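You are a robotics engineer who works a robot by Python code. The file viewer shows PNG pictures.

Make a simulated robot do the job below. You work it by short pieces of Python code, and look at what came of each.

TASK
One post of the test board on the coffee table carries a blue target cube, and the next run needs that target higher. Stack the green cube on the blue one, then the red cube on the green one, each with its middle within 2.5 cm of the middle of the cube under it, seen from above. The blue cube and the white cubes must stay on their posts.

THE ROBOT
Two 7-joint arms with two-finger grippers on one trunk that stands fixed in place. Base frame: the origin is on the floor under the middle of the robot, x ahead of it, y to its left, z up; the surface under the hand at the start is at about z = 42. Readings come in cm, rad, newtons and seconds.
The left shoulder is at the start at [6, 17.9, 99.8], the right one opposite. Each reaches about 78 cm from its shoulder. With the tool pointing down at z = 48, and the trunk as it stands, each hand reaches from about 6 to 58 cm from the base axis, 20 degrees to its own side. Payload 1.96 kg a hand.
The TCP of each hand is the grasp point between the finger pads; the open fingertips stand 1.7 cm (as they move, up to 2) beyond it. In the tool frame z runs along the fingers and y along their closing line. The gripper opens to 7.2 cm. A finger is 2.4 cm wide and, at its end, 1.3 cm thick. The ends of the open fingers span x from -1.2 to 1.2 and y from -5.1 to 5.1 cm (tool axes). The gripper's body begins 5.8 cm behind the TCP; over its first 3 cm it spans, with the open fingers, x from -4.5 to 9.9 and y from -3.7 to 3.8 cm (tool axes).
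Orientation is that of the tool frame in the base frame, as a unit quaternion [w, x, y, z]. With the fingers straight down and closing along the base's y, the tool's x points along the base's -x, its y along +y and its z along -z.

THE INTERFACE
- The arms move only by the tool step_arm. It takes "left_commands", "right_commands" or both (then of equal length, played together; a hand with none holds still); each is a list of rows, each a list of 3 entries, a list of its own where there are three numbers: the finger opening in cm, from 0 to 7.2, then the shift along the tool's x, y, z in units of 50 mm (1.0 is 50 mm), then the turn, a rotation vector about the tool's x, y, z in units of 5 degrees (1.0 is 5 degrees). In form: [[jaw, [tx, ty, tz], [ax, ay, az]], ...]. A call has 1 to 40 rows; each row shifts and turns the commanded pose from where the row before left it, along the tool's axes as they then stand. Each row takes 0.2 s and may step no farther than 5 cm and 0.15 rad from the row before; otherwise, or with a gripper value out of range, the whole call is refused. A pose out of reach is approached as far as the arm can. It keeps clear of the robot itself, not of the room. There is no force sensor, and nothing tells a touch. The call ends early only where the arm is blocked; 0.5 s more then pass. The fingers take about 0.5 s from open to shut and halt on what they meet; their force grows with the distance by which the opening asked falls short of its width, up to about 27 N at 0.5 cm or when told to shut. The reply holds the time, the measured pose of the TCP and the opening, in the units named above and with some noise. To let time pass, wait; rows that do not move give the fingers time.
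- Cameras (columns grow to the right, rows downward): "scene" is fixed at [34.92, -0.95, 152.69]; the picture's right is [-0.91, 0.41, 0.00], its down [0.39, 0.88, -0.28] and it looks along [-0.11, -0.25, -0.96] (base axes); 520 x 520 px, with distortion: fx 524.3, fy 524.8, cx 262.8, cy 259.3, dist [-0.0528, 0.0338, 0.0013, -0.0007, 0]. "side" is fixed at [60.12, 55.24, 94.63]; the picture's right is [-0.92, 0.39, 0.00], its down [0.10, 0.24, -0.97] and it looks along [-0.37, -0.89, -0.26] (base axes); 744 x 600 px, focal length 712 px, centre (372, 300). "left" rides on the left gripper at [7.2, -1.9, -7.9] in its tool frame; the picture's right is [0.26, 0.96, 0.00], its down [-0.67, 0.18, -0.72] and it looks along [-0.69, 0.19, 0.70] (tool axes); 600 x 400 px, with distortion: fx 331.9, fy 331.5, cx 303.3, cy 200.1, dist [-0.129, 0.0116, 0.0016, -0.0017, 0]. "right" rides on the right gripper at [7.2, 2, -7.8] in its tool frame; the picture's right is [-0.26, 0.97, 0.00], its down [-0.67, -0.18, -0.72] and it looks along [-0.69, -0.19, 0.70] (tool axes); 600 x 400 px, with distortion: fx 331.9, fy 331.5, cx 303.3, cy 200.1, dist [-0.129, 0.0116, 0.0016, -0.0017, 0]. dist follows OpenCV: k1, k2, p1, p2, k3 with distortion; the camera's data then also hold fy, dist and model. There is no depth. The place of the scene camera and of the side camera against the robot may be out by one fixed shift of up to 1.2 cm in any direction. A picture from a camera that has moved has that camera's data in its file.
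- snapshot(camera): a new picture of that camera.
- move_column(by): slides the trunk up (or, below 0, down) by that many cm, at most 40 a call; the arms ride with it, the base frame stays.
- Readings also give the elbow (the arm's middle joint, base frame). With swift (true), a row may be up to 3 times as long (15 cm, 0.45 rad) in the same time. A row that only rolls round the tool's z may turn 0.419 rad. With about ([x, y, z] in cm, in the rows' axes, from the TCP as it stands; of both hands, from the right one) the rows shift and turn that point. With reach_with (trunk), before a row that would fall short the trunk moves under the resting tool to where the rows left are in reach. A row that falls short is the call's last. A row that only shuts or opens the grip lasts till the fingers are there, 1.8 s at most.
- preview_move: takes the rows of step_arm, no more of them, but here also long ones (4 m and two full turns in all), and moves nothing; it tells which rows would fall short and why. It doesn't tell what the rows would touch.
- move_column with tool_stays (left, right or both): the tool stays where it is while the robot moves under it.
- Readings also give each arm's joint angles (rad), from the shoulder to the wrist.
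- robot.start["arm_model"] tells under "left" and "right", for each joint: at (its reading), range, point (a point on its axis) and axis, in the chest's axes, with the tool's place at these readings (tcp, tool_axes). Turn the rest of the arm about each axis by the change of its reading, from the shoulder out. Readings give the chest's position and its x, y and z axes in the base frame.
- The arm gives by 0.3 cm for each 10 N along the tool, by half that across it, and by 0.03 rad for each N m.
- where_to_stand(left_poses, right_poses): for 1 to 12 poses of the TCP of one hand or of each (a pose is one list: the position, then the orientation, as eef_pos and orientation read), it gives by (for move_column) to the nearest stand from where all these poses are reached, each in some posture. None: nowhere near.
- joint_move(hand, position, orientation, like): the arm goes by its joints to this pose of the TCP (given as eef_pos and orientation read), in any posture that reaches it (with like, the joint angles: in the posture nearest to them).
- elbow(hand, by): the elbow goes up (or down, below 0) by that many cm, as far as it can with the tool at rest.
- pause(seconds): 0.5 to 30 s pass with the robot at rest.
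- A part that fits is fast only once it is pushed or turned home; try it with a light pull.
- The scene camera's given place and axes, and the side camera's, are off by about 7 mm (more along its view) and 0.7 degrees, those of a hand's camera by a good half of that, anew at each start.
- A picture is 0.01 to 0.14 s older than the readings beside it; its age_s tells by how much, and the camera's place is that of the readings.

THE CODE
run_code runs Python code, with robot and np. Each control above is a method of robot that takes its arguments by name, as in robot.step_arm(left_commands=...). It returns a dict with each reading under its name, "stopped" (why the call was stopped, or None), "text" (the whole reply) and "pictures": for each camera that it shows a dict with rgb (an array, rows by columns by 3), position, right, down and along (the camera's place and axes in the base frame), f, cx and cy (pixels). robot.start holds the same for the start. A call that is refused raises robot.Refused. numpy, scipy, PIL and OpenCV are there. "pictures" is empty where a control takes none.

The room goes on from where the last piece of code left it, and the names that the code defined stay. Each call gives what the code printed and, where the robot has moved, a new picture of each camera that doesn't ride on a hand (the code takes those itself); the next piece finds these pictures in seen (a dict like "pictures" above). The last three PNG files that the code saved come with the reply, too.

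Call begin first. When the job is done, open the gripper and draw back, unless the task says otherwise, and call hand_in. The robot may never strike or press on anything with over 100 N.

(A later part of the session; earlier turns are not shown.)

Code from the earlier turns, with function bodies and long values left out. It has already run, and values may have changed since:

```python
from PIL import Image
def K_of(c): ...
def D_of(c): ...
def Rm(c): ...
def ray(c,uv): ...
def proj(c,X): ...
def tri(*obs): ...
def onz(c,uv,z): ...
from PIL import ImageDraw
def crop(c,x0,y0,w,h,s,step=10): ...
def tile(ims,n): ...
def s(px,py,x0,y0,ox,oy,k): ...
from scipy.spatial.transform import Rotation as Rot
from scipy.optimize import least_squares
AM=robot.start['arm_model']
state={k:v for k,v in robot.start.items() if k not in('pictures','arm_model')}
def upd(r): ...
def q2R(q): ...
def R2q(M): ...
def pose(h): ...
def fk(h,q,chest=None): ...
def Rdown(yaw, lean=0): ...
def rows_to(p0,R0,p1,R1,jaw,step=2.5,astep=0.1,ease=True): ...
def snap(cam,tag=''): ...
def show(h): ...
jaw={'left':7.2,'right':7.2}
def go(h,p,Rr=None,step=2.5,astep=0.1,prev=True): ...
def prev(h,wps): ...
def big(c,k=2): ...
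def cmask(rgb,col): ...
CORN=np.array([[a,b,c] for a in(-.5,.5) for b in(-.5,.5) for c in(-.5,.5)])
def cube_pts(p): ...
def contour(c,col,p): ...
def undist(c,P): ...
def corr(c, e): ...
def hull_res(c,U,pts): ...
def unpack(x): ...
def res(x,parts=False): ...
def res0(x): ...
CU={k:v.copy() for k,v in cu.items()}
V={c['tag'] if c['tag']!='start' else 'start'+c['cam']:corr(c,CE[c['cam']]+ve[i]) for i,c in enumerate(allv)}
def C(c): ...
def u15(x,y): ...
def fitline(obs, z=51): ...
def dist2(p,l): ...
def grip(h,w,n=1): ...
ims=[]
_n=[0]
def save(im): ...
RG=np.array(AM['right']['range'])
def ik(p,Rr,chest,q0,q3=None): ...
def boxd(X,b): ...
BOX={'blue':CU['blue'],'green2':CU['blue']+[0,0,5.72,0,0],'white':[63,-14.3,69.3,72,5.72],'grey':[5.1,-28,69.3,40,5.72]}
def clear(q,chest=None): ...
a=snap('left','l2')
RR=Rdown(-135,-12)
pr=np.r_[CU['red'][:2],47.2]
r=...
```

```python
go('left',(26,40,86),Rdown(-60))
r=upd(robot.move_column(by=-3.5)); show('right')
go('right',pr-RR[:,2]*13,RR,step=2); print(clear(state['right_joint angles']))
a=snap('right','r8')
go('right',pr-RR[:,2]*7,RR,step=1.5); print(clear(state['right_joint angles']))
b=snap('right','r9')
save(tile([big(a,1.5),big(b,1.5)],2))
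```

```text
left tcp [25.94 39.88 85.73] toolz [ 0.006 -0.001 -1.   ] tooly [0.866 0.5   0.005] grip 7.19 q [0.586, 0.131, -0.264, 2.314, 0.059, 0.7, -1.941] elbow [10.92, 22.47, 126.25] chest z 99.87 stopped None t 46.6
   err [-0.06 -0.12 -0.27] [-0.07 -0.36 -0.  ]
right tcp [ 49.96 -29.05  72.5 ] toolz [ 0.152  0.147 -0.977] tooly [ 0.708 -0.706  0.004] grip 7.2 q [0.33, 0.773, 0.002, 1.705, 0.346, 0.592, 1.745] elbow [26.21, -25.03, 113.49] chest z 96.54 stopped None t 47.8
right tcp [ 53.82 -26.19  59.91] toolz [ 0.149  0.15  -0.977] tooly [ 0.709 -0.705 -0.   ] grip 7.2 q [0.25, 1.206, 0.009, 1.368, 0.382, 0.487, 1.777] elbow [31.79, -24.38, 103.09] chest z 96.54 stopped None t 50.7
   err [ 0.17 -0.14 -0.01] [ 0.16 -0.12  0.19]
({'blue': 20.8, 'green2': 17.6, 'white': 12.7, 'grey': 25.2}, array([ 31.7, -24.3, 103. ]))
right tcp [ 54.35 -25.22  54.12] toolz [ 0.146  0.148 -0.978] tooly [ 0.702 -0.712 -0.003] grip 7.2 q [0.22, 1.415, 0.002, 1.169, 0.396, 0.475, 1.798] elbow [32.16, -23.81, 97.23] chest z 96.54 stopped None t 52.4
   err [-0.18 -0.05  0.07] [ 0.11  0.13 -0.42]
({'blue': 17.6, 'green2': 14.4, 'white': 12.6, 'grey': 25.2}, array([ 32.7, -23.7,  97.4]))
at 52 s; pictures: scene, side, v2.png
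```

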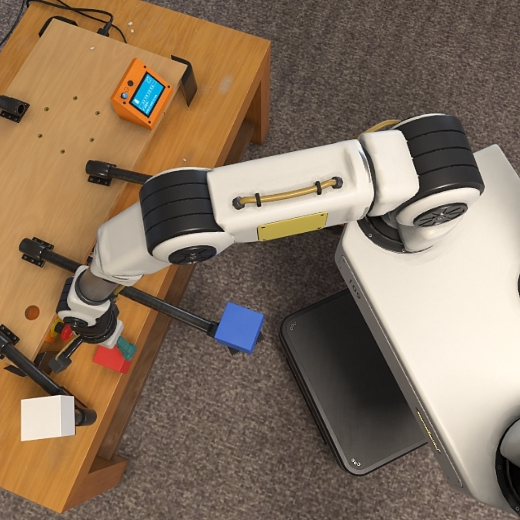

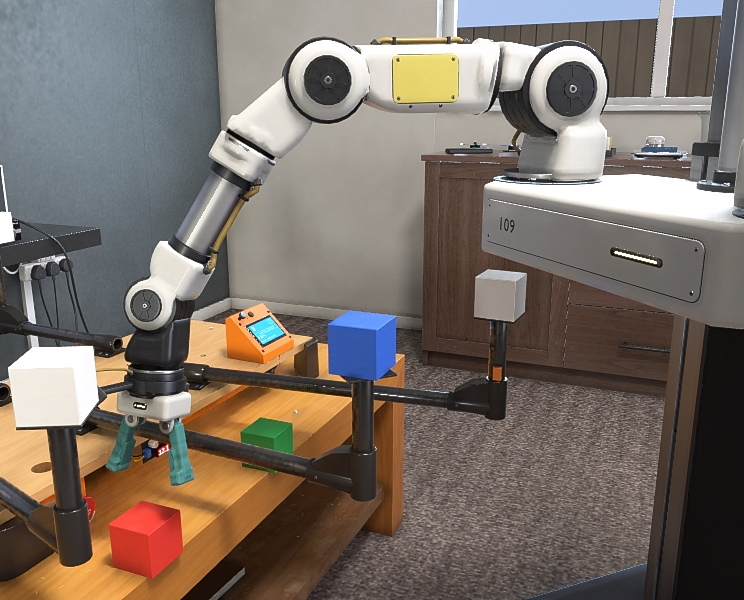

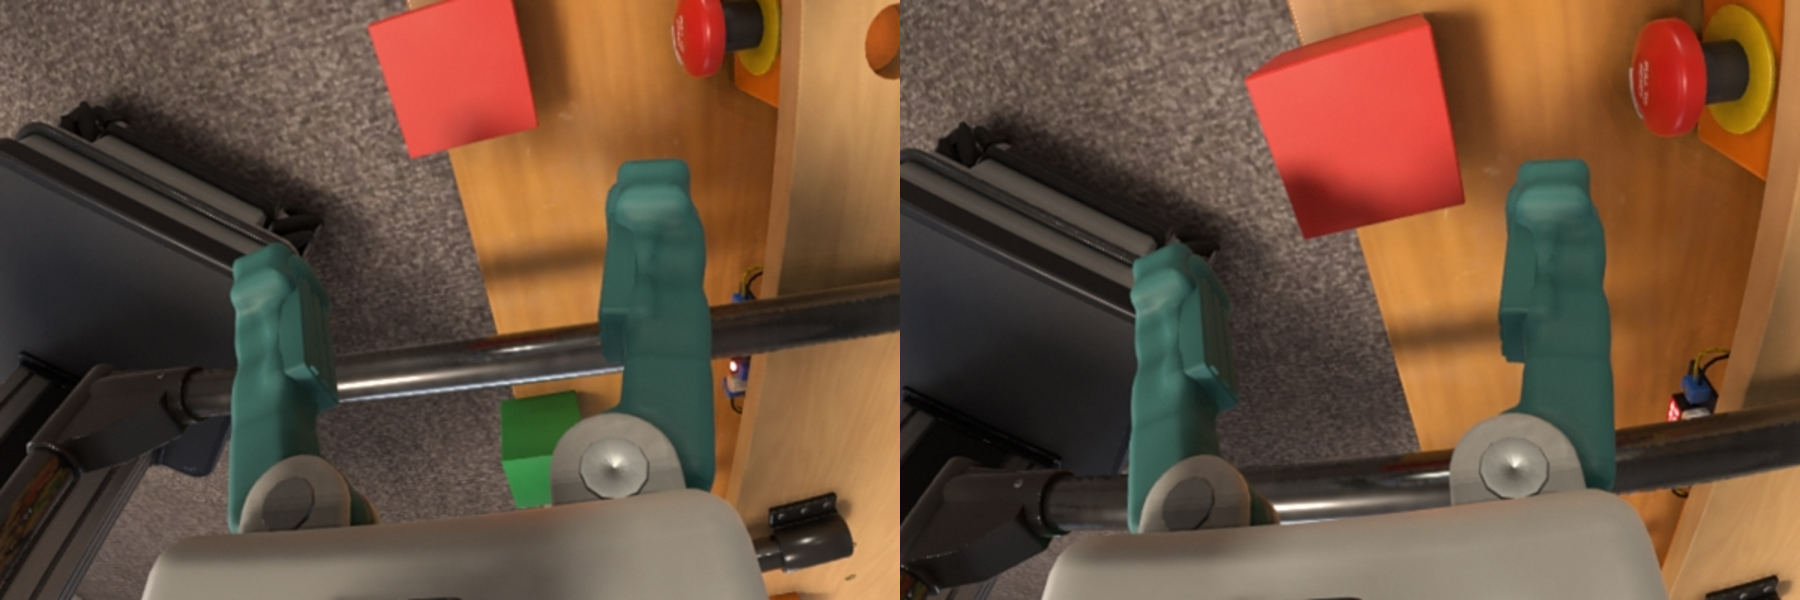

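```python
def fitcube(col,cs,p0,size=5.72,verbose=True):
    O=[]
    for c in cs:
        P=contour(c,col,p0)
        if P is not None: O.append((c,undist(c,P)))
    def f(x,sc_):
        r=[]
        for c,U in O:
            rr=hull_res(c,U,cube_pts([*x,size])); r.append(np.sign(rr)*np.sqrt(np.log1p((rr/sc_)**2)))
        return np.concatenate(r)
    x=np.array(p0[:4],float)
    for sc_ in(6,2,0.7): x=least_squares(f,x,args=(sc_,)).x
    if verbose: print(col,x.round(2),[(c['cam'],round(float(np.median(np.abs(hull_res(c,U,cube_pts([*x,size]))))),2)) for c,U in O])
    return np.r_[x,size]
for c in(a,b): fitcube('red',[C(c)],CU['red'])
go('right',pr-RR[:,2]*3.5,RR,step=1.0); print(clear(state['right_joint angles']))
c=snap('right','r10'); x=fitcube('red',[C(c)],CU['red']); p,Rt=pose('right'); print('red in tool',(Rt.T@(x[:3]-p)).round(2))
print(robot.preview_move(right_commands=[[7.2,[0,0,0.2],[0,0,0]]]*5)['text'])
save(big(c,1.5))
```

```text
red [ 55.38 -24.2   45.3   45.11] [('right', 0.08)]
red [ 55.47 -24.15  45.17  45.12] [('right', 0.2)]
right tcp [ 55.01 -24.32  50.54] toolz [ 0.149  0.148 -0.978] tooly [ 0.709 -0.705  0.001] grip 7.2 q [0.194, 1.569, -0.01, 0.99, 0.396, 0.494, 1.817] elbow [32.52, -22.87, 93.41] chest z 96.54 stopped None t 54.1
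   err [-0.03  0.33 -0.08] [ 0.05 -0.17  0.18]
({'blue': 15.1, 'green2': 11.9, 'white': 12.4, 'grey': 25.0}, array([ 32.6, -23. ,  93.2]))
red [ 55.43 -24.12  45.22  45.26] [('right', 0.18)]
red in tool [-0.69  0.15  5.29]
every row is in reach
at 54 s; pictures: scene, side, v3.png
```

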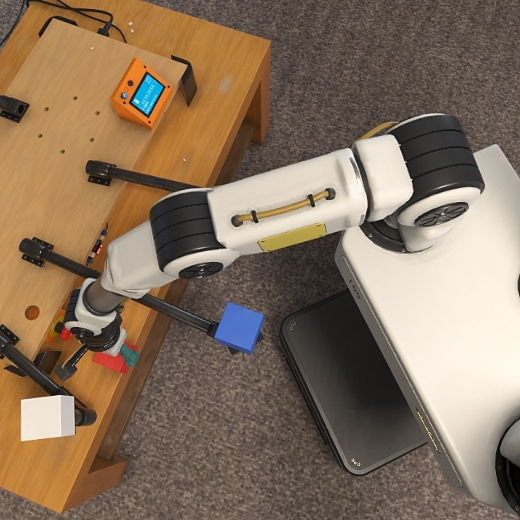

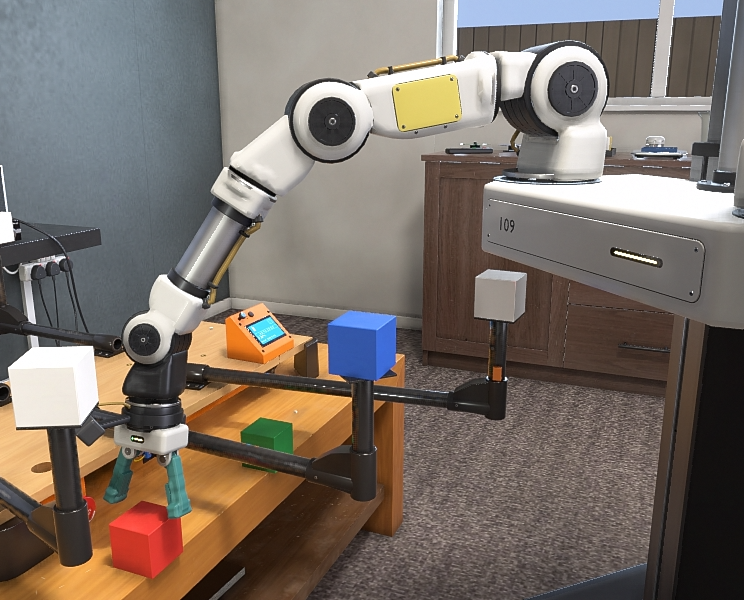

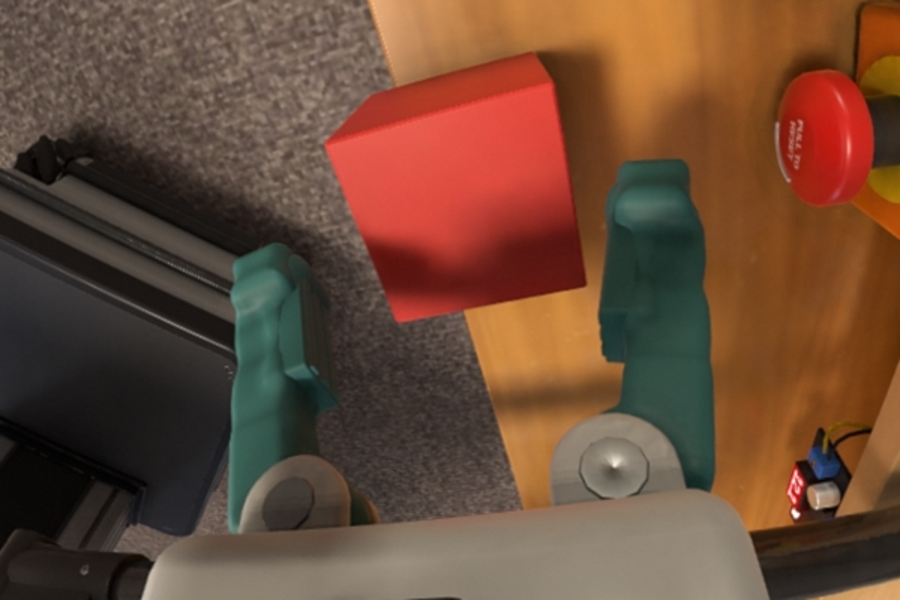

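```python
go('right',pr-RR[:,2]*19,RR,step=2)
RG_=Rdown(-135); pg=np.r_[CU['green'][:2],47.1]
go('right',pg+[0,0,15],RG_,step=2)
go('right',pg+[0,0,7],RG_,step=1.5)
c=snap('right','g1'); x=fitcube('green',[C(c)],CU['green']); p,Rt=pose('right'); print('green in tool',(Rt.T@(x[:3]-p)).round(2))
save(big(c,1.5))
```

```text
right tcp [ 52.95 -27.08  65.86] toolz [ 0.141  0.143 -0.98 ] tooly [ 0.709 -0.705 -0.001] grip 7.2 q [0.265, 1.005, 0.0, 1.515, 0.342, 0.543, 1.801] elbow [29.75, -24.27, 107.69] chest z 96.32 stopped None t 56.7
   err [ 0.19 -0.15  0.08] [-0.28  0.33  0.15]
right tcp [ 35.91 -43.02  62.06] toolz [ 0.004  0.002 -1.   ] tooly [ 0.706 -0.708  0.002] grip 7.2 q [0.604, 0.974, -0.11, 1.796, 0.257, 0.382, 1.454] elbow [25.97, -31.87, 108.78] chest z 96.32 stopped None t 60.2
   err [-0.09  0.02 -0.04] [ 0.09 -0.21 -0.08]
right tcp [ 36.02 -43.08  53.89] toolz [ 0.004  0.002 -1.   ] tooly [ 0.706 -0.708  0.002] grip 7.2 q [0.627, 1.244, -0.082, 1.607, 0.283, 0.3, 1.435] elbow [27.45, -33.71, 101.58] chest z 96.32 stopped None t 62.3
   err [ 0.02 -0.04 -0.21] [ 0.09 -0.21 -0.08]
green [ 36.09 -43.    45.24  45.38] [('right', 0.22)]
green in tool [ 0.07 -0.02  8.65]
at 62 s; pictures: scene, side, v4.png
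```

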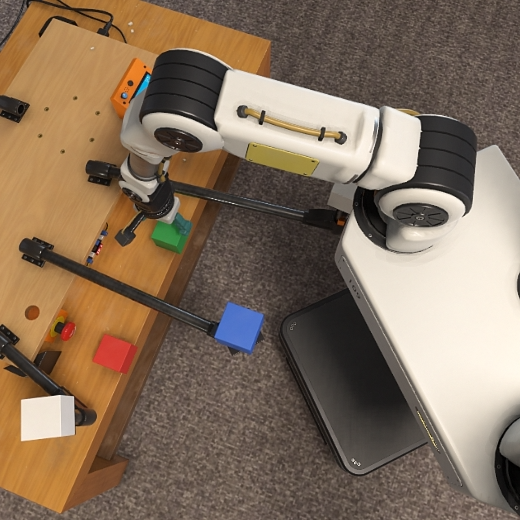

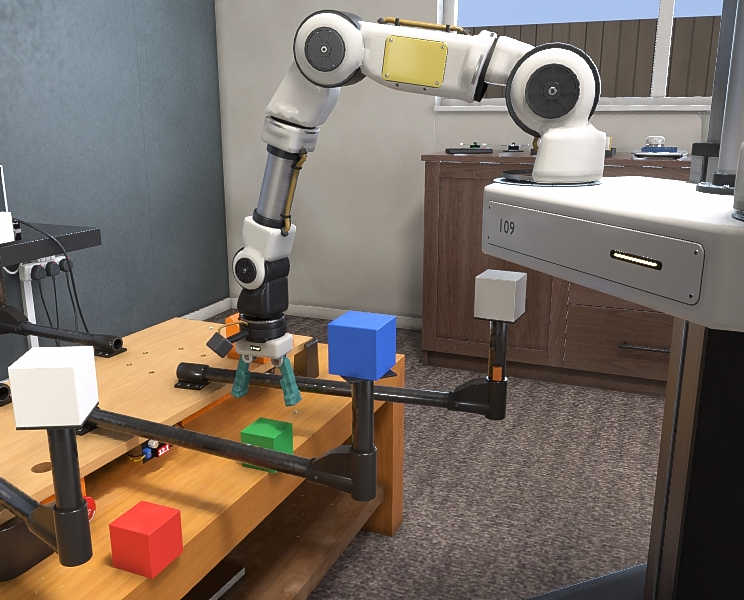

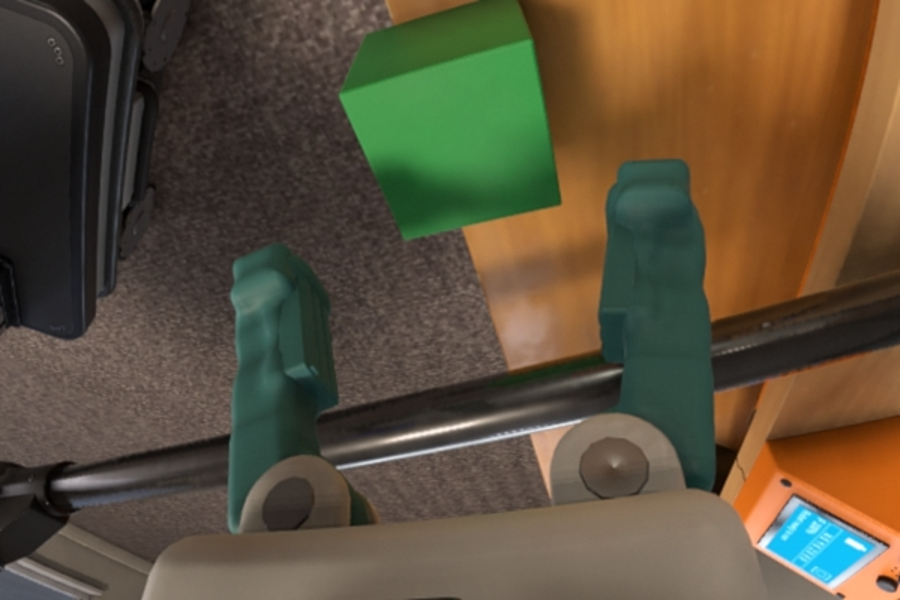

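```python
pg=np.array([36.05,-43.02,47.25])
go('right',pg+[0,0,2.5],RG_,step=1.0)
c=snap('right','g2'); x=fitcube('green',[C(c)],CU['green']); p,Rt=pose('right'); inT=Rt.T@(x[:3]-p); print('green in tool',inT.round(2))
if abs(inT[1])<0.25:
    go('right',np.r_[x[:2],pg[2]],RG_,step=0.6)
    c=snap('right','g3'); x=fitcube('green',[C(c)],CU['green']); p,Rt=pose('right'); print('green in tool',(Rt.T@(x[:3]-p)).round(2))
s_=snap('side','s')
save(tile([big(c,1.5),crop(s_,200,340,150,150,4)],2))
```

```text
right tcp [ 35.98 -43.01  49.61] toolz [-0.001 -0.007 -1.   ] tooly [ 0.706 -0.708  0.004] grip 7.2 q [0.62, 1.389, -0.086, 1.482, 0.295, 0.279, 1.44] elbow [28.1, -33.89, 97.86] chest z 96.32 stopped None t 64.4
   err [-0.07  0.01 -0.14] [-0.41  0.08 -0.08]
green [ 36.05 -42.93  45.08  45.32] [('right', 0.25)]
green in tool [ 0.13 -0.03  4.53]
right tcp [ 36.12 -42.91  47.41] toolz [-0.002  0.004 -1.   ] tooly [ 0.707 -0.707 -0.004] grip 7.2 q [0.625, 1.477, -0.082, 1.388, 0.298, 0.29, 1.438] elbow [28.05, -33.89, 95.4] chest z 96.32 stopped None t 66.1
   err [0.07 0.02 0.16] [0.21 0.09 0.03]
green [ 36.08 -43.06  45.17  45.15] [('right', 0.25)]
green in tool [-0.14  0.08  2.24]
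at 66 s; pictures: scene, side, v5.png
```

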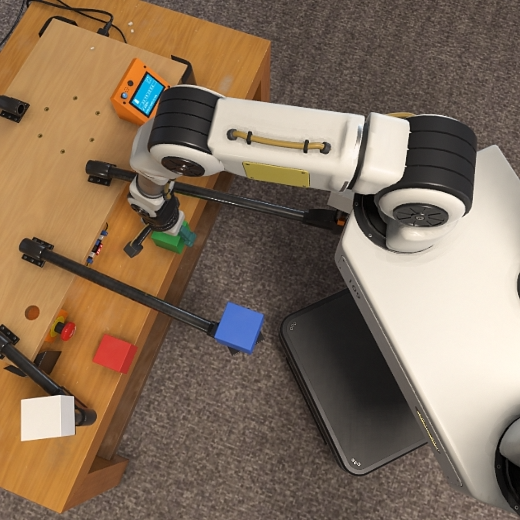

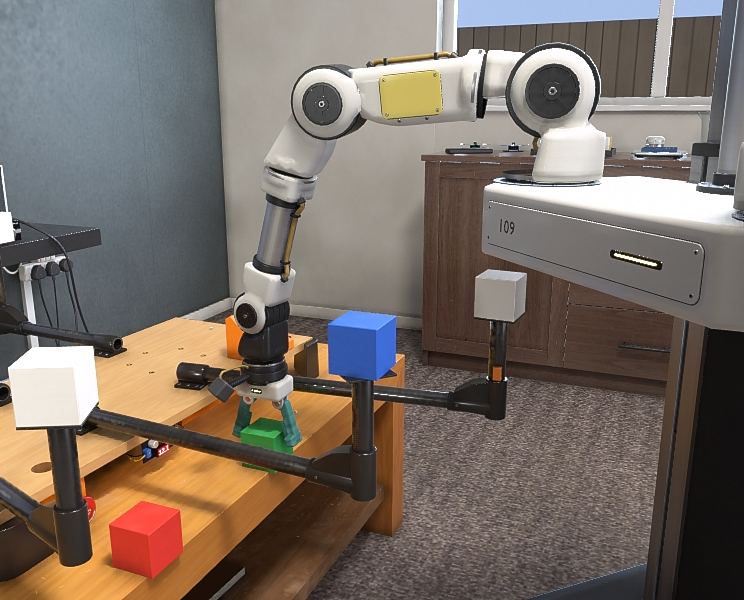

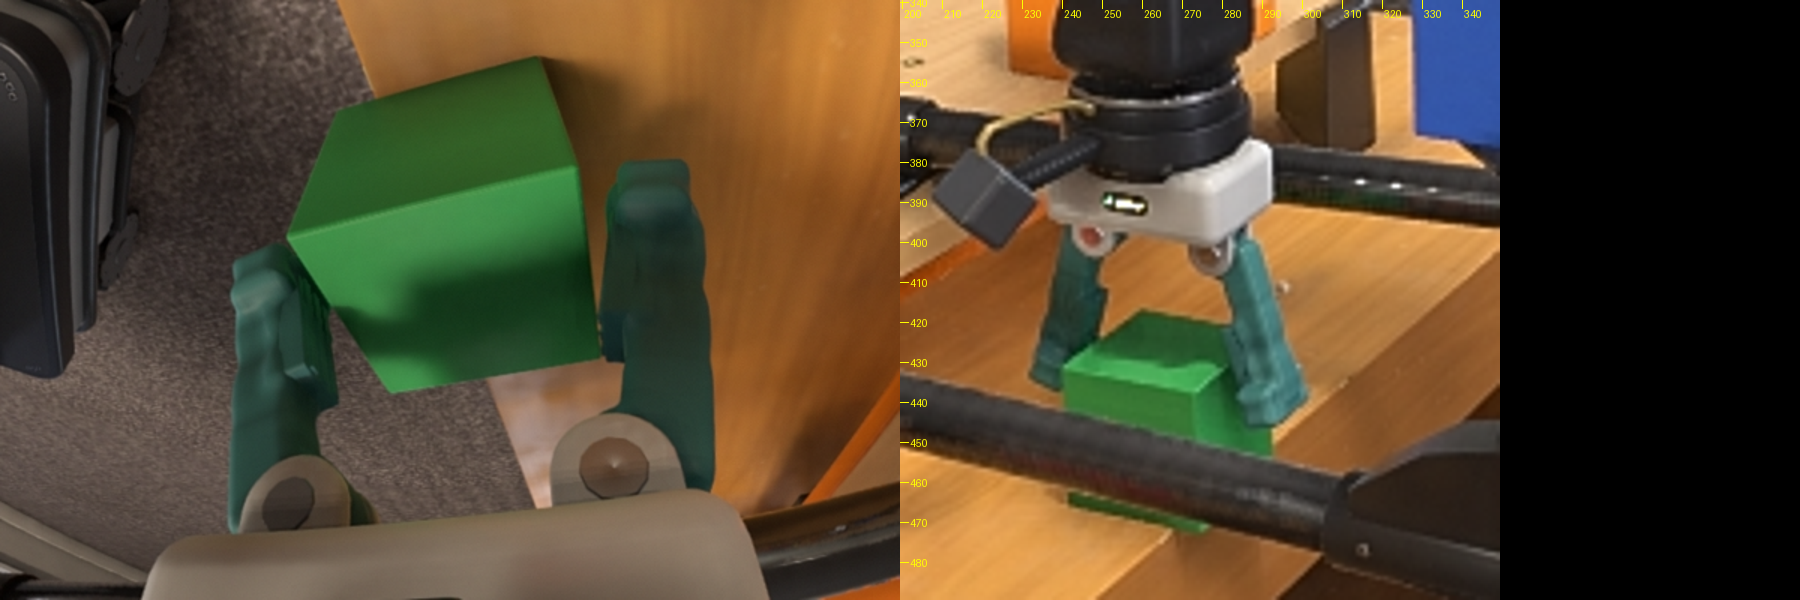

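```python
def rel(h,dv,n=1):
    p,Rt=pose(h); v=Rt.T@np.array(dv,float)/5/n
    r=upd(robot.step_arm(**{h+'_commands':[[float(jaw[h]),[float(a) for a in v],[0,0,0]]]*n})); show(h); return r
def intool(col,c,guess):
    # full 6-dof fit of the held cube in the tool frame
    cc=C(c); p,Rt=c['tcp'],c['Rt']; P=contour(cc,col,guess); U=undist(cc,P)
    R0=Rot.from_euler('z',guess[3],degrees=True).as_matrix()
    def pts(x): return CORN*5.72@(Rot.from_rotvec(np.radians(x[3:])).as_matrix()@R0).T+x[:3]
    def f(x,sc_):
        rr=hull_res(cc,U,pts(x)); return np.sign(rr)*np.sqrt(np.log1p((rr/sc_)**2))
    x=np.r_[guess[:3],0,0,0]
    for sc_ in(6,2,0.7): x=least_squares(f,x,args=(sc_,)).x
    v=Rt.T@(x[:3]-p)
    print(col,'world',x[:3].round(2),'rot',x[3:].round(1),'in tool',v.round(2),'res',np.median(np.abs(hull_res(cc,U,pts(x)))).round(2)); return x,v
rel('right',[0,0,-0.2])
grip('right',6.6,1); grip('right',4.5,1); grip('right',4.5,2); show('right')
c=snap('right','g4'); intool('green',c,CU['green'])
rel('right',[0,0,1.5],4)
c2=snap('right','g5'); xg,vg=intool('green',c2,CU['green']+[0,0,1.5,0,0])
upd(robot.pause(seconds=2)); c3=snap('right','g6'); xg,vg=intool('green',c3,CU['green']+[0,0,1.5,0,0]); show('right')
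save(tile([big(c,1.5),big(c3,1.5)],2))
```

```text
right tcp [ 36.12 -42.79  47.29] toolz [ 0.001  0.003 -1.   ] tooly [ 0.707 -0.707 -0.001] grip 7.2 q [0.625, 1.484, -0.08, 1.381, 0.3, 0.288, 1.438] elbow [27.95, -34.07, 95.36] chest z 96.32 stopped None t 66.7
right tcp [ 36.12 -42.78  47.3 ] toolz [-0.002  0.004 -1.   ] tooly [ 0.707 -0.707 -0.004] grip 6.2 q [0.623, 1.485, -0.082, 1.379, 0.3, 0.293, 1.44] elbow [27.95, -34.07, 95.36] chest z 96.32 stopped None t 68.3
green world [ 35.87 -42.91  45.16] rot [ 0.1  0.1 -0.3] in tool [-0.27 -0.08  2.14] res 0.22
right tcp [ 36.11 -42.85  48.73] toolz [-0.002  0.004 -1.   ] tooly [ 0.707 -0.707 -0.004] grip 6.2 q [0.623, 1.431, -0.084, 1.433, 0.3, 0.293, 1.435] elbow [28.49, -33.91, 96.52] chest z 96.32 stopped None t 69.6
green world [ 35.86 -42.86  46.57] rot [ 0.   0.1 -0.3] in tool [-0.19 -0.16  2.16] res 0.23
green world [ 35.86 -42.86  46.54] rot [ 0.1  0.  -0.3] in tool [-0.19 -0.16  2.17] res 0.25
right tcp [ 36.1  -42.85  48.71] toolz [-0.002  0.004 -1.   ] tooly [ 0.707 -0.707 -0.004] grip 6.2 q [0.623, 1.433, -0.084, 1.433, 0.3, 0.293, 1.435] elbow [27.71, -34.06, 96.56] chest z 96.32 stopped None t 71.6
at 72 s; pictures: scene, side, v6.png
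```

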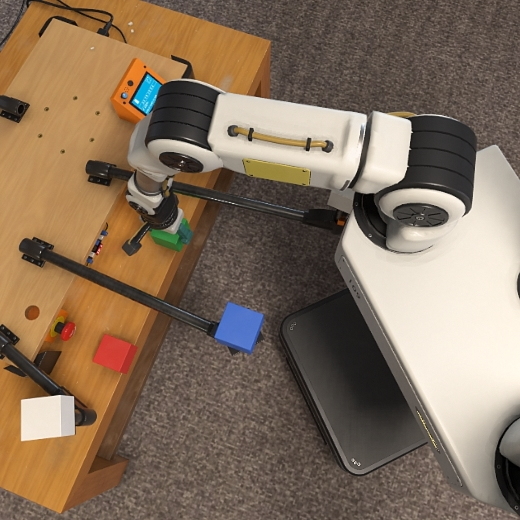

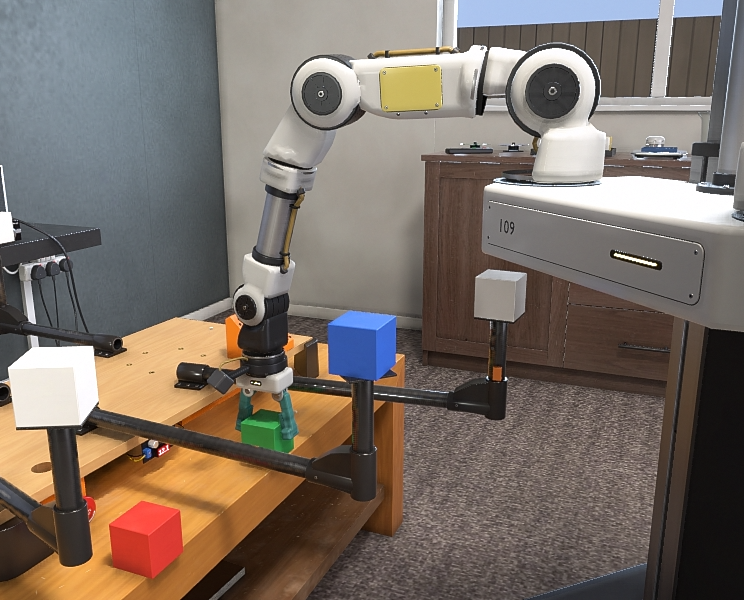

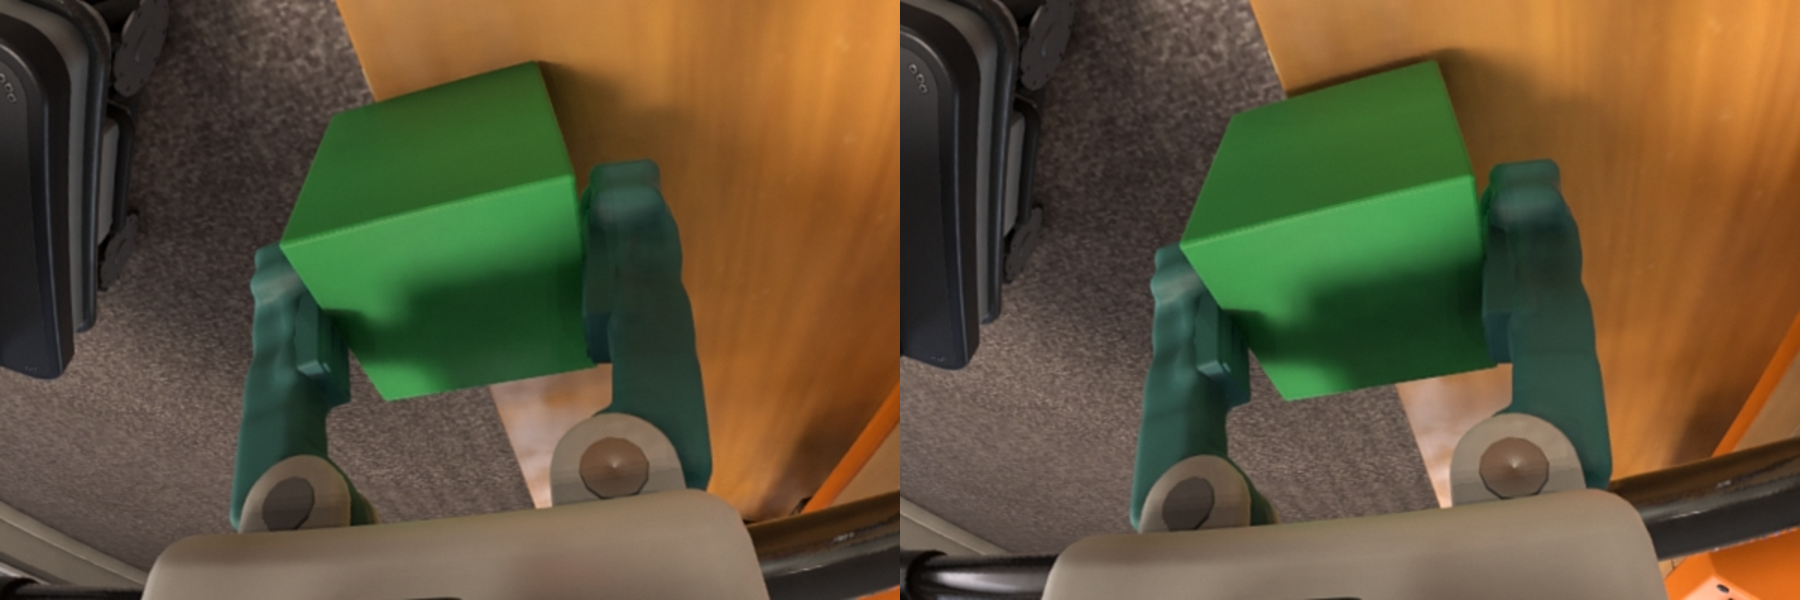

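```python
def guess_held(v,yaw=45):
    p,Rt=pose('right'); return np.r_[p+Rt@v,yaw,5.72]
go('right',(36.1,-42.85,81),RG_,step=1.6)
c=snap('right','g7'); xg,v2=intool('green',c,guess_held(vg))
if np.linalg.norm(v2-vg)<0.25:
    tgt=CU['blue'][:3]+[0,0,5.72]-RG_@vg
    print('target tcp',tgt)
    go('right',tgt+[0,0,3.8],RG_,step=1.4)
    c=snap('right','g8'); xg,v2=intool('green',c,guess_held(vg))
    s_=snap('side','s')
    save(tile([big(c,1.5),crop(s_,280,180,200,220,3,20)],2))
```

```text
right tcp [ 36.15 -43.02  81.04] toolz [-0.002  0.004 -1.   ] tooly [ 0.707 -0.707 -0.004] grip 6.2 q [0.475, 0.447, -0.258, 1.915, 0.157, 0.803, 1.541] elbow [18.67, -25.18, 119.54] chest z 96.36 stopped None t 77.0
   err [ 0.05 -0.17  0.04] [0.21 0.09 0.03]
green world [ 35.78 -43.    79.03] rot [ 0.2  0.1 -0.1] in tool [-0.25 -0.27  2.01] res 0.26
target tcp [ 31.88767994 -14.60210785  77.1433596 ]
right tcp [ 31.92 -14.43  80.77] toolz [-0.002  0.004 -1.   ] tooly [ 0.707 -0.707 -0.004] grip 6.2 q [-0.14, 0.061, -0.012, 2.459, 0.009, 0.621, 2.48] elbow [11.11, -17.35, 123.01] chest z 96.29 stopped None t 82.2
   err [ 0.03  0.17 -0.17] [0.21 0.09 0.03]
green world [ 31.72 -14.53  78.78] rot [ 0.   0.1 -0.2] in tool [-0.22 -0.06  1.99] res 0.27
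at 82 s; pictures: scene, side, v7.png
```

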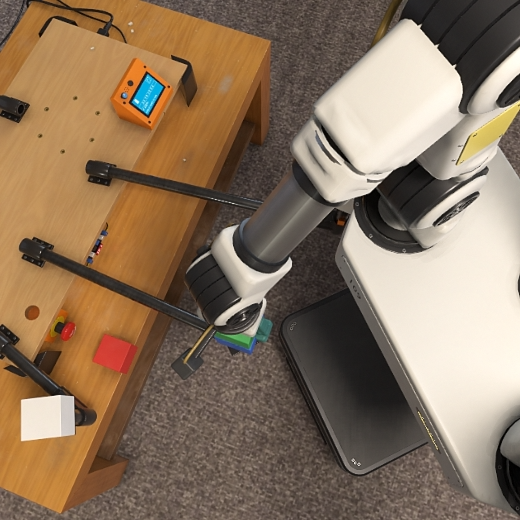

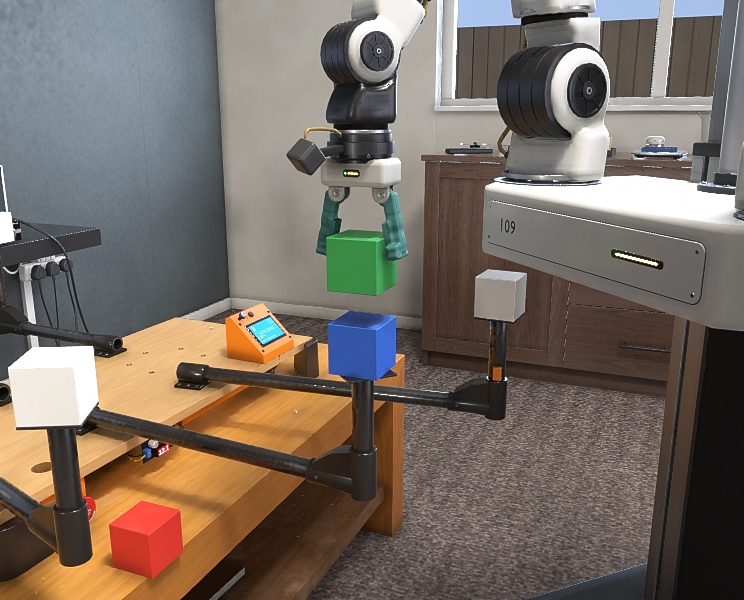

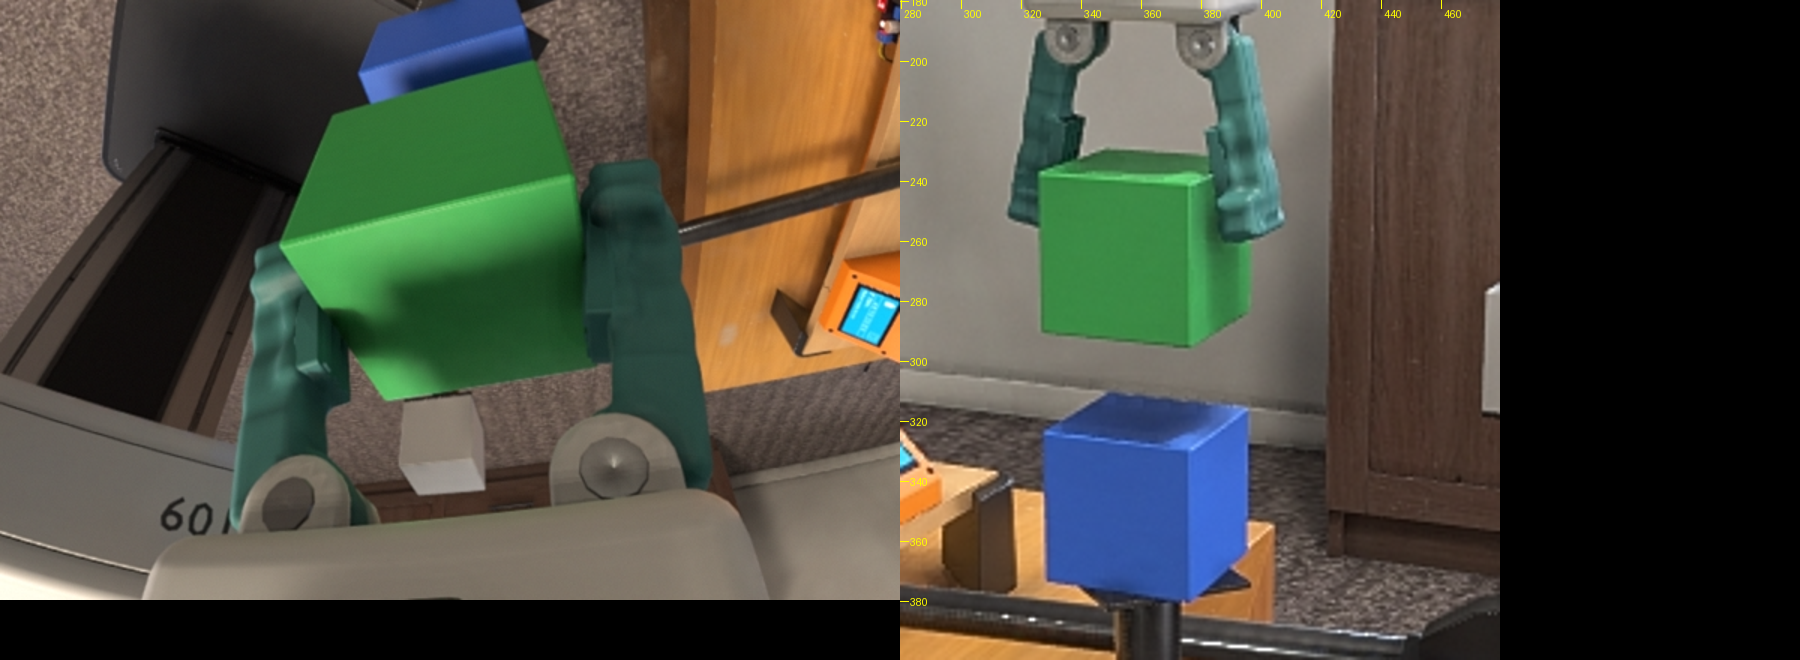

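```python
rel('right',[-0.05,-0.08,-2.8],6)
c=snap('right','g9'); s_=snap('side','s')
g=guess_held(v2)
xg=fitcube('green',[C(c),C(s_)],g); xs=fitcube('green',[C(s_)],g); xh=fitcube('green',[C(c)],g)
xb=fitcube('blue',[C(s_),V['scene0']],CU['blue'])
print('offset',(xg-xb)[:3].round(2),'gap',round(xg[2]-xb[2]-5.72,2))
save(tile([big(c,1.5),crop(s_,300,240,130,150,4,20)],2))
```

```text
right tcp [ 31.86 -14.6   78.12] toolz [ 0.006  0.002 -1.   ] tooly [ 0.706 -0.708  0.002] grip 6.2 q [-0.14, 0.155, -0.016, 2.475, 0.003, 0.506, 2.478] elbow [13.45, -16.84, 122.32] chest z 96.29 stopped None t 83.8
green [ 31.76 -14.63  75.94  44.89] [('right', 0.2), ('side', 0.16)]
green [ 31.76 -14.6   75.95  45.73] [('side', 0.13)]
green [ 31.76 -14.63  75.94  44.86] [('right', 0.23)]
blue [ 31.64 -14.63  69.22  44.68] [('side', 0.23), ('scene', 0.22)]
offset [ 0.11 -0.01  6.72] gap 1.0
at 84 s; pictures: scene, side, v8.png
```

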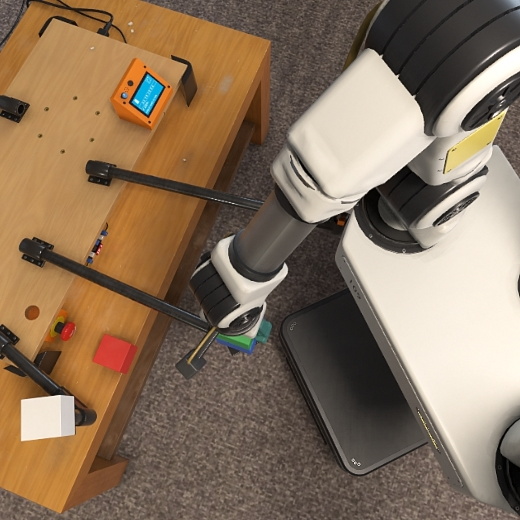

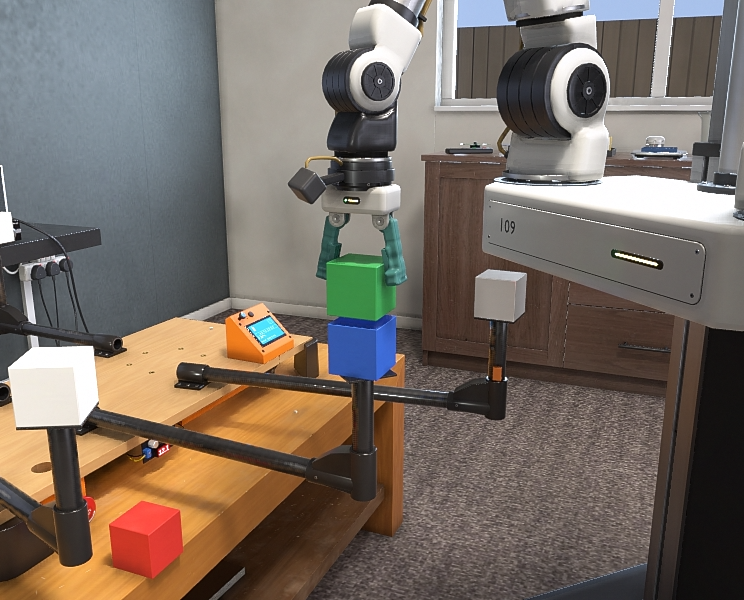

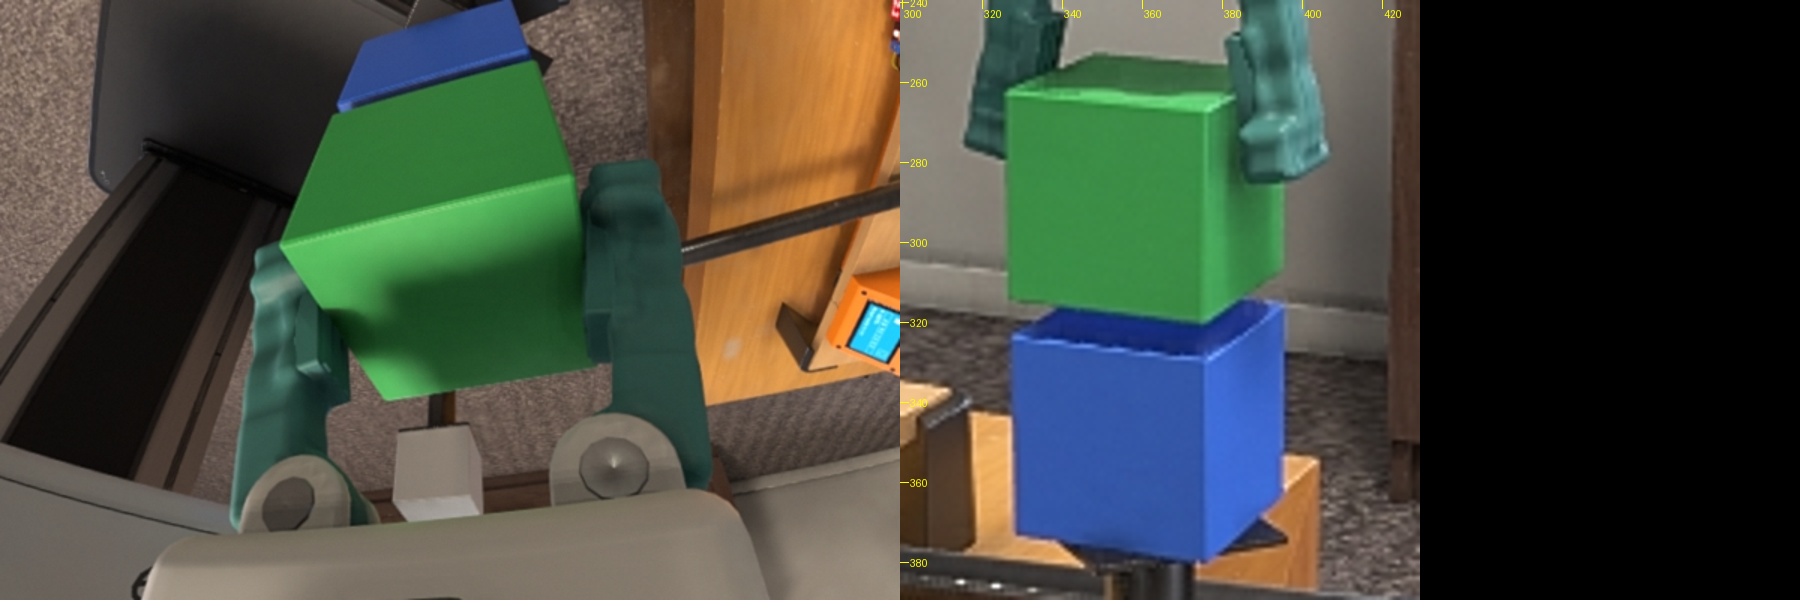

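```python
rel('right',[-0.07,0,-0.7],4)
s_=snap('side','s'); c=snap('right','g10'); xg=fitcube('green',[C(c),C(s_)],xg-[0,0,.7,0,0]); gap=xg[2]-xb[2]-5.72; print('gap',gap)
rel('right',[0,0,-(gap+0.08)],3)
s2=snap('side','s'); c=snap('right','g11'); xg=fitcube('green',[C(c),C(s2)],xg-[0,0,gap,0,0]); print('gap',xg[2]-xb[2]-5.72)
save(tile([crop(s_,300,240,130,150,5,20),crop(s2,300,240,130,150,5,20)],2))
```

```text
right tcp [ 31.83 -14.52  77.38] toolz [ 0.004 -0.    -1.   ] tooly [ 0.706 -0.708  0.003] grip 6.2 q [-0.141, 0.178, -0.014, 2.477, 0.003, 0.48, 2.482] elbow [14.05, -16.66, 122.44] chest z 96.29 stopped None t 84.8
green [ 31.6  -14.65  75.33  44.7 ] [('right', 0.24), ('side', 0.43)]
gap 0.3920616428497672
right tcp [ 31.72 -14.67  77.14] toolz [ 0.003  0.003 -1.   ] tooly [ 0.707 -0.707 -0.   ] grip 6.2 q [-0.136, 0.19, -0.014, 2.477, 0.012, 0.471, 2.471] elbow [14.16, -16.81, 122.18] chest z 96.3 stopped None t 85.7
green [ 31.51 -14.51  75.08  44.57] [('right', 0.43), ('side', 0.71)]
gap 0.13905659793279224
at 86 s; pictures: scene, side, v9.png
```

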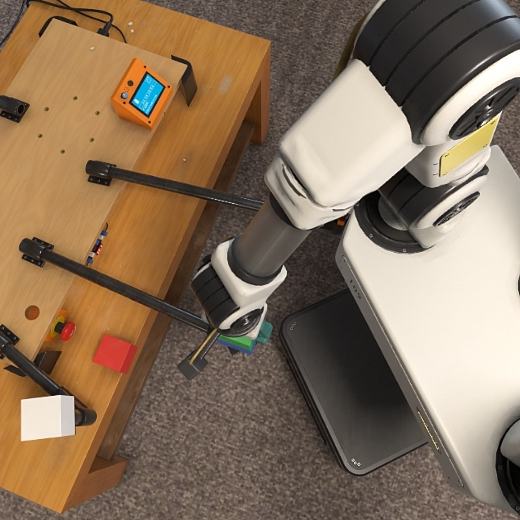

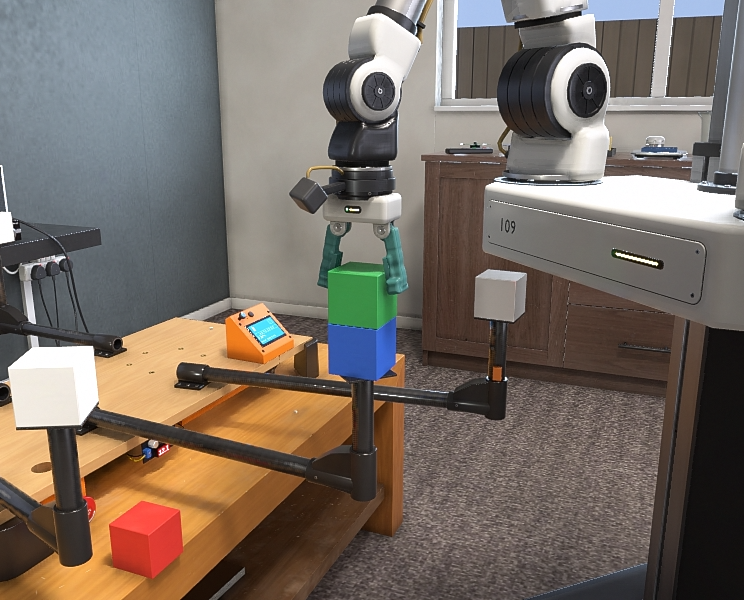

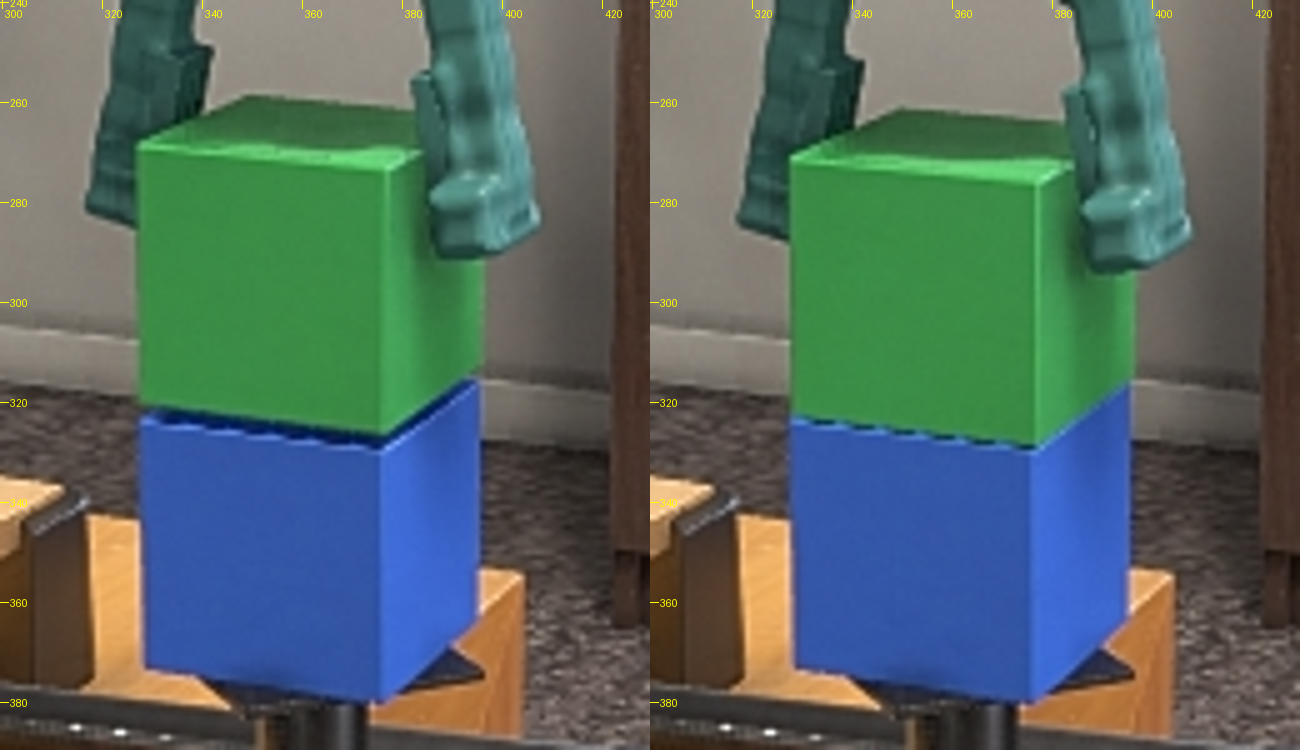

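```python
grip('right',6.6,2); grip('right',7.2,3); show('right')
s_=snap('side','s')
rel('right',[0,0,3],6); rel('right',[0,0,6],4)
s2=snap('side','s'); c=snap('right','g12')
G2=fitcube('green',[C(c),C(s2)],np.r_[xb[:2],74.95,45,5.72]); print(G2-xb)
save(tile([crop(s_,300,240,130,150,4,20),crop(s2,300,240,130,150,4,20)],2))
```

```text
right tcp [ 31.85 -14.53  76.96] toolz [ 0.001  0.003 -1.   ] tooly [ 0.707 -0.707 -0.001] grip 7.15 q [-0.138, 0.197, -0.014, 2.475, 0.01, 0.468, 2.473] elbow [14.47, -16.88, 122.36] chest z 96.29 stopped None t 87.7
right tcp [ 31.94 -14.56  79.92] toolz [ 0.001  0.003 -1.   ] tooly [ 0.707 -0.707 -0.001] grip 7.15 q [-0.14, 0.087, -0.017, 2.47, 0.005, 0.583, 2.475] elbow [11.75, -17.17, 123.33] chest z 96.29 stopped None t 89.2
right tcp [ 31.87 -14.54  85.92] toolz [ 0.001  0.003 -1.   ] tooly [ 0.707 -0.707 -0.001] grip 7.15 q [-0.14, -0.103, -0.016, 2.421, 0.0, 0.822, 2.482] elbow [6.58, -17.79, 123.84] chest z 96.29 stopped None t 90.7
green [ 31.52 -14.7   75.03  45.2 ] [('right', 0.46), ('side', 0.36)]
[-0.12170145 -0.07151098  5.81249402  0.51469719  0.        ]
at 91 s; pictures: scene, side, v10.png
```

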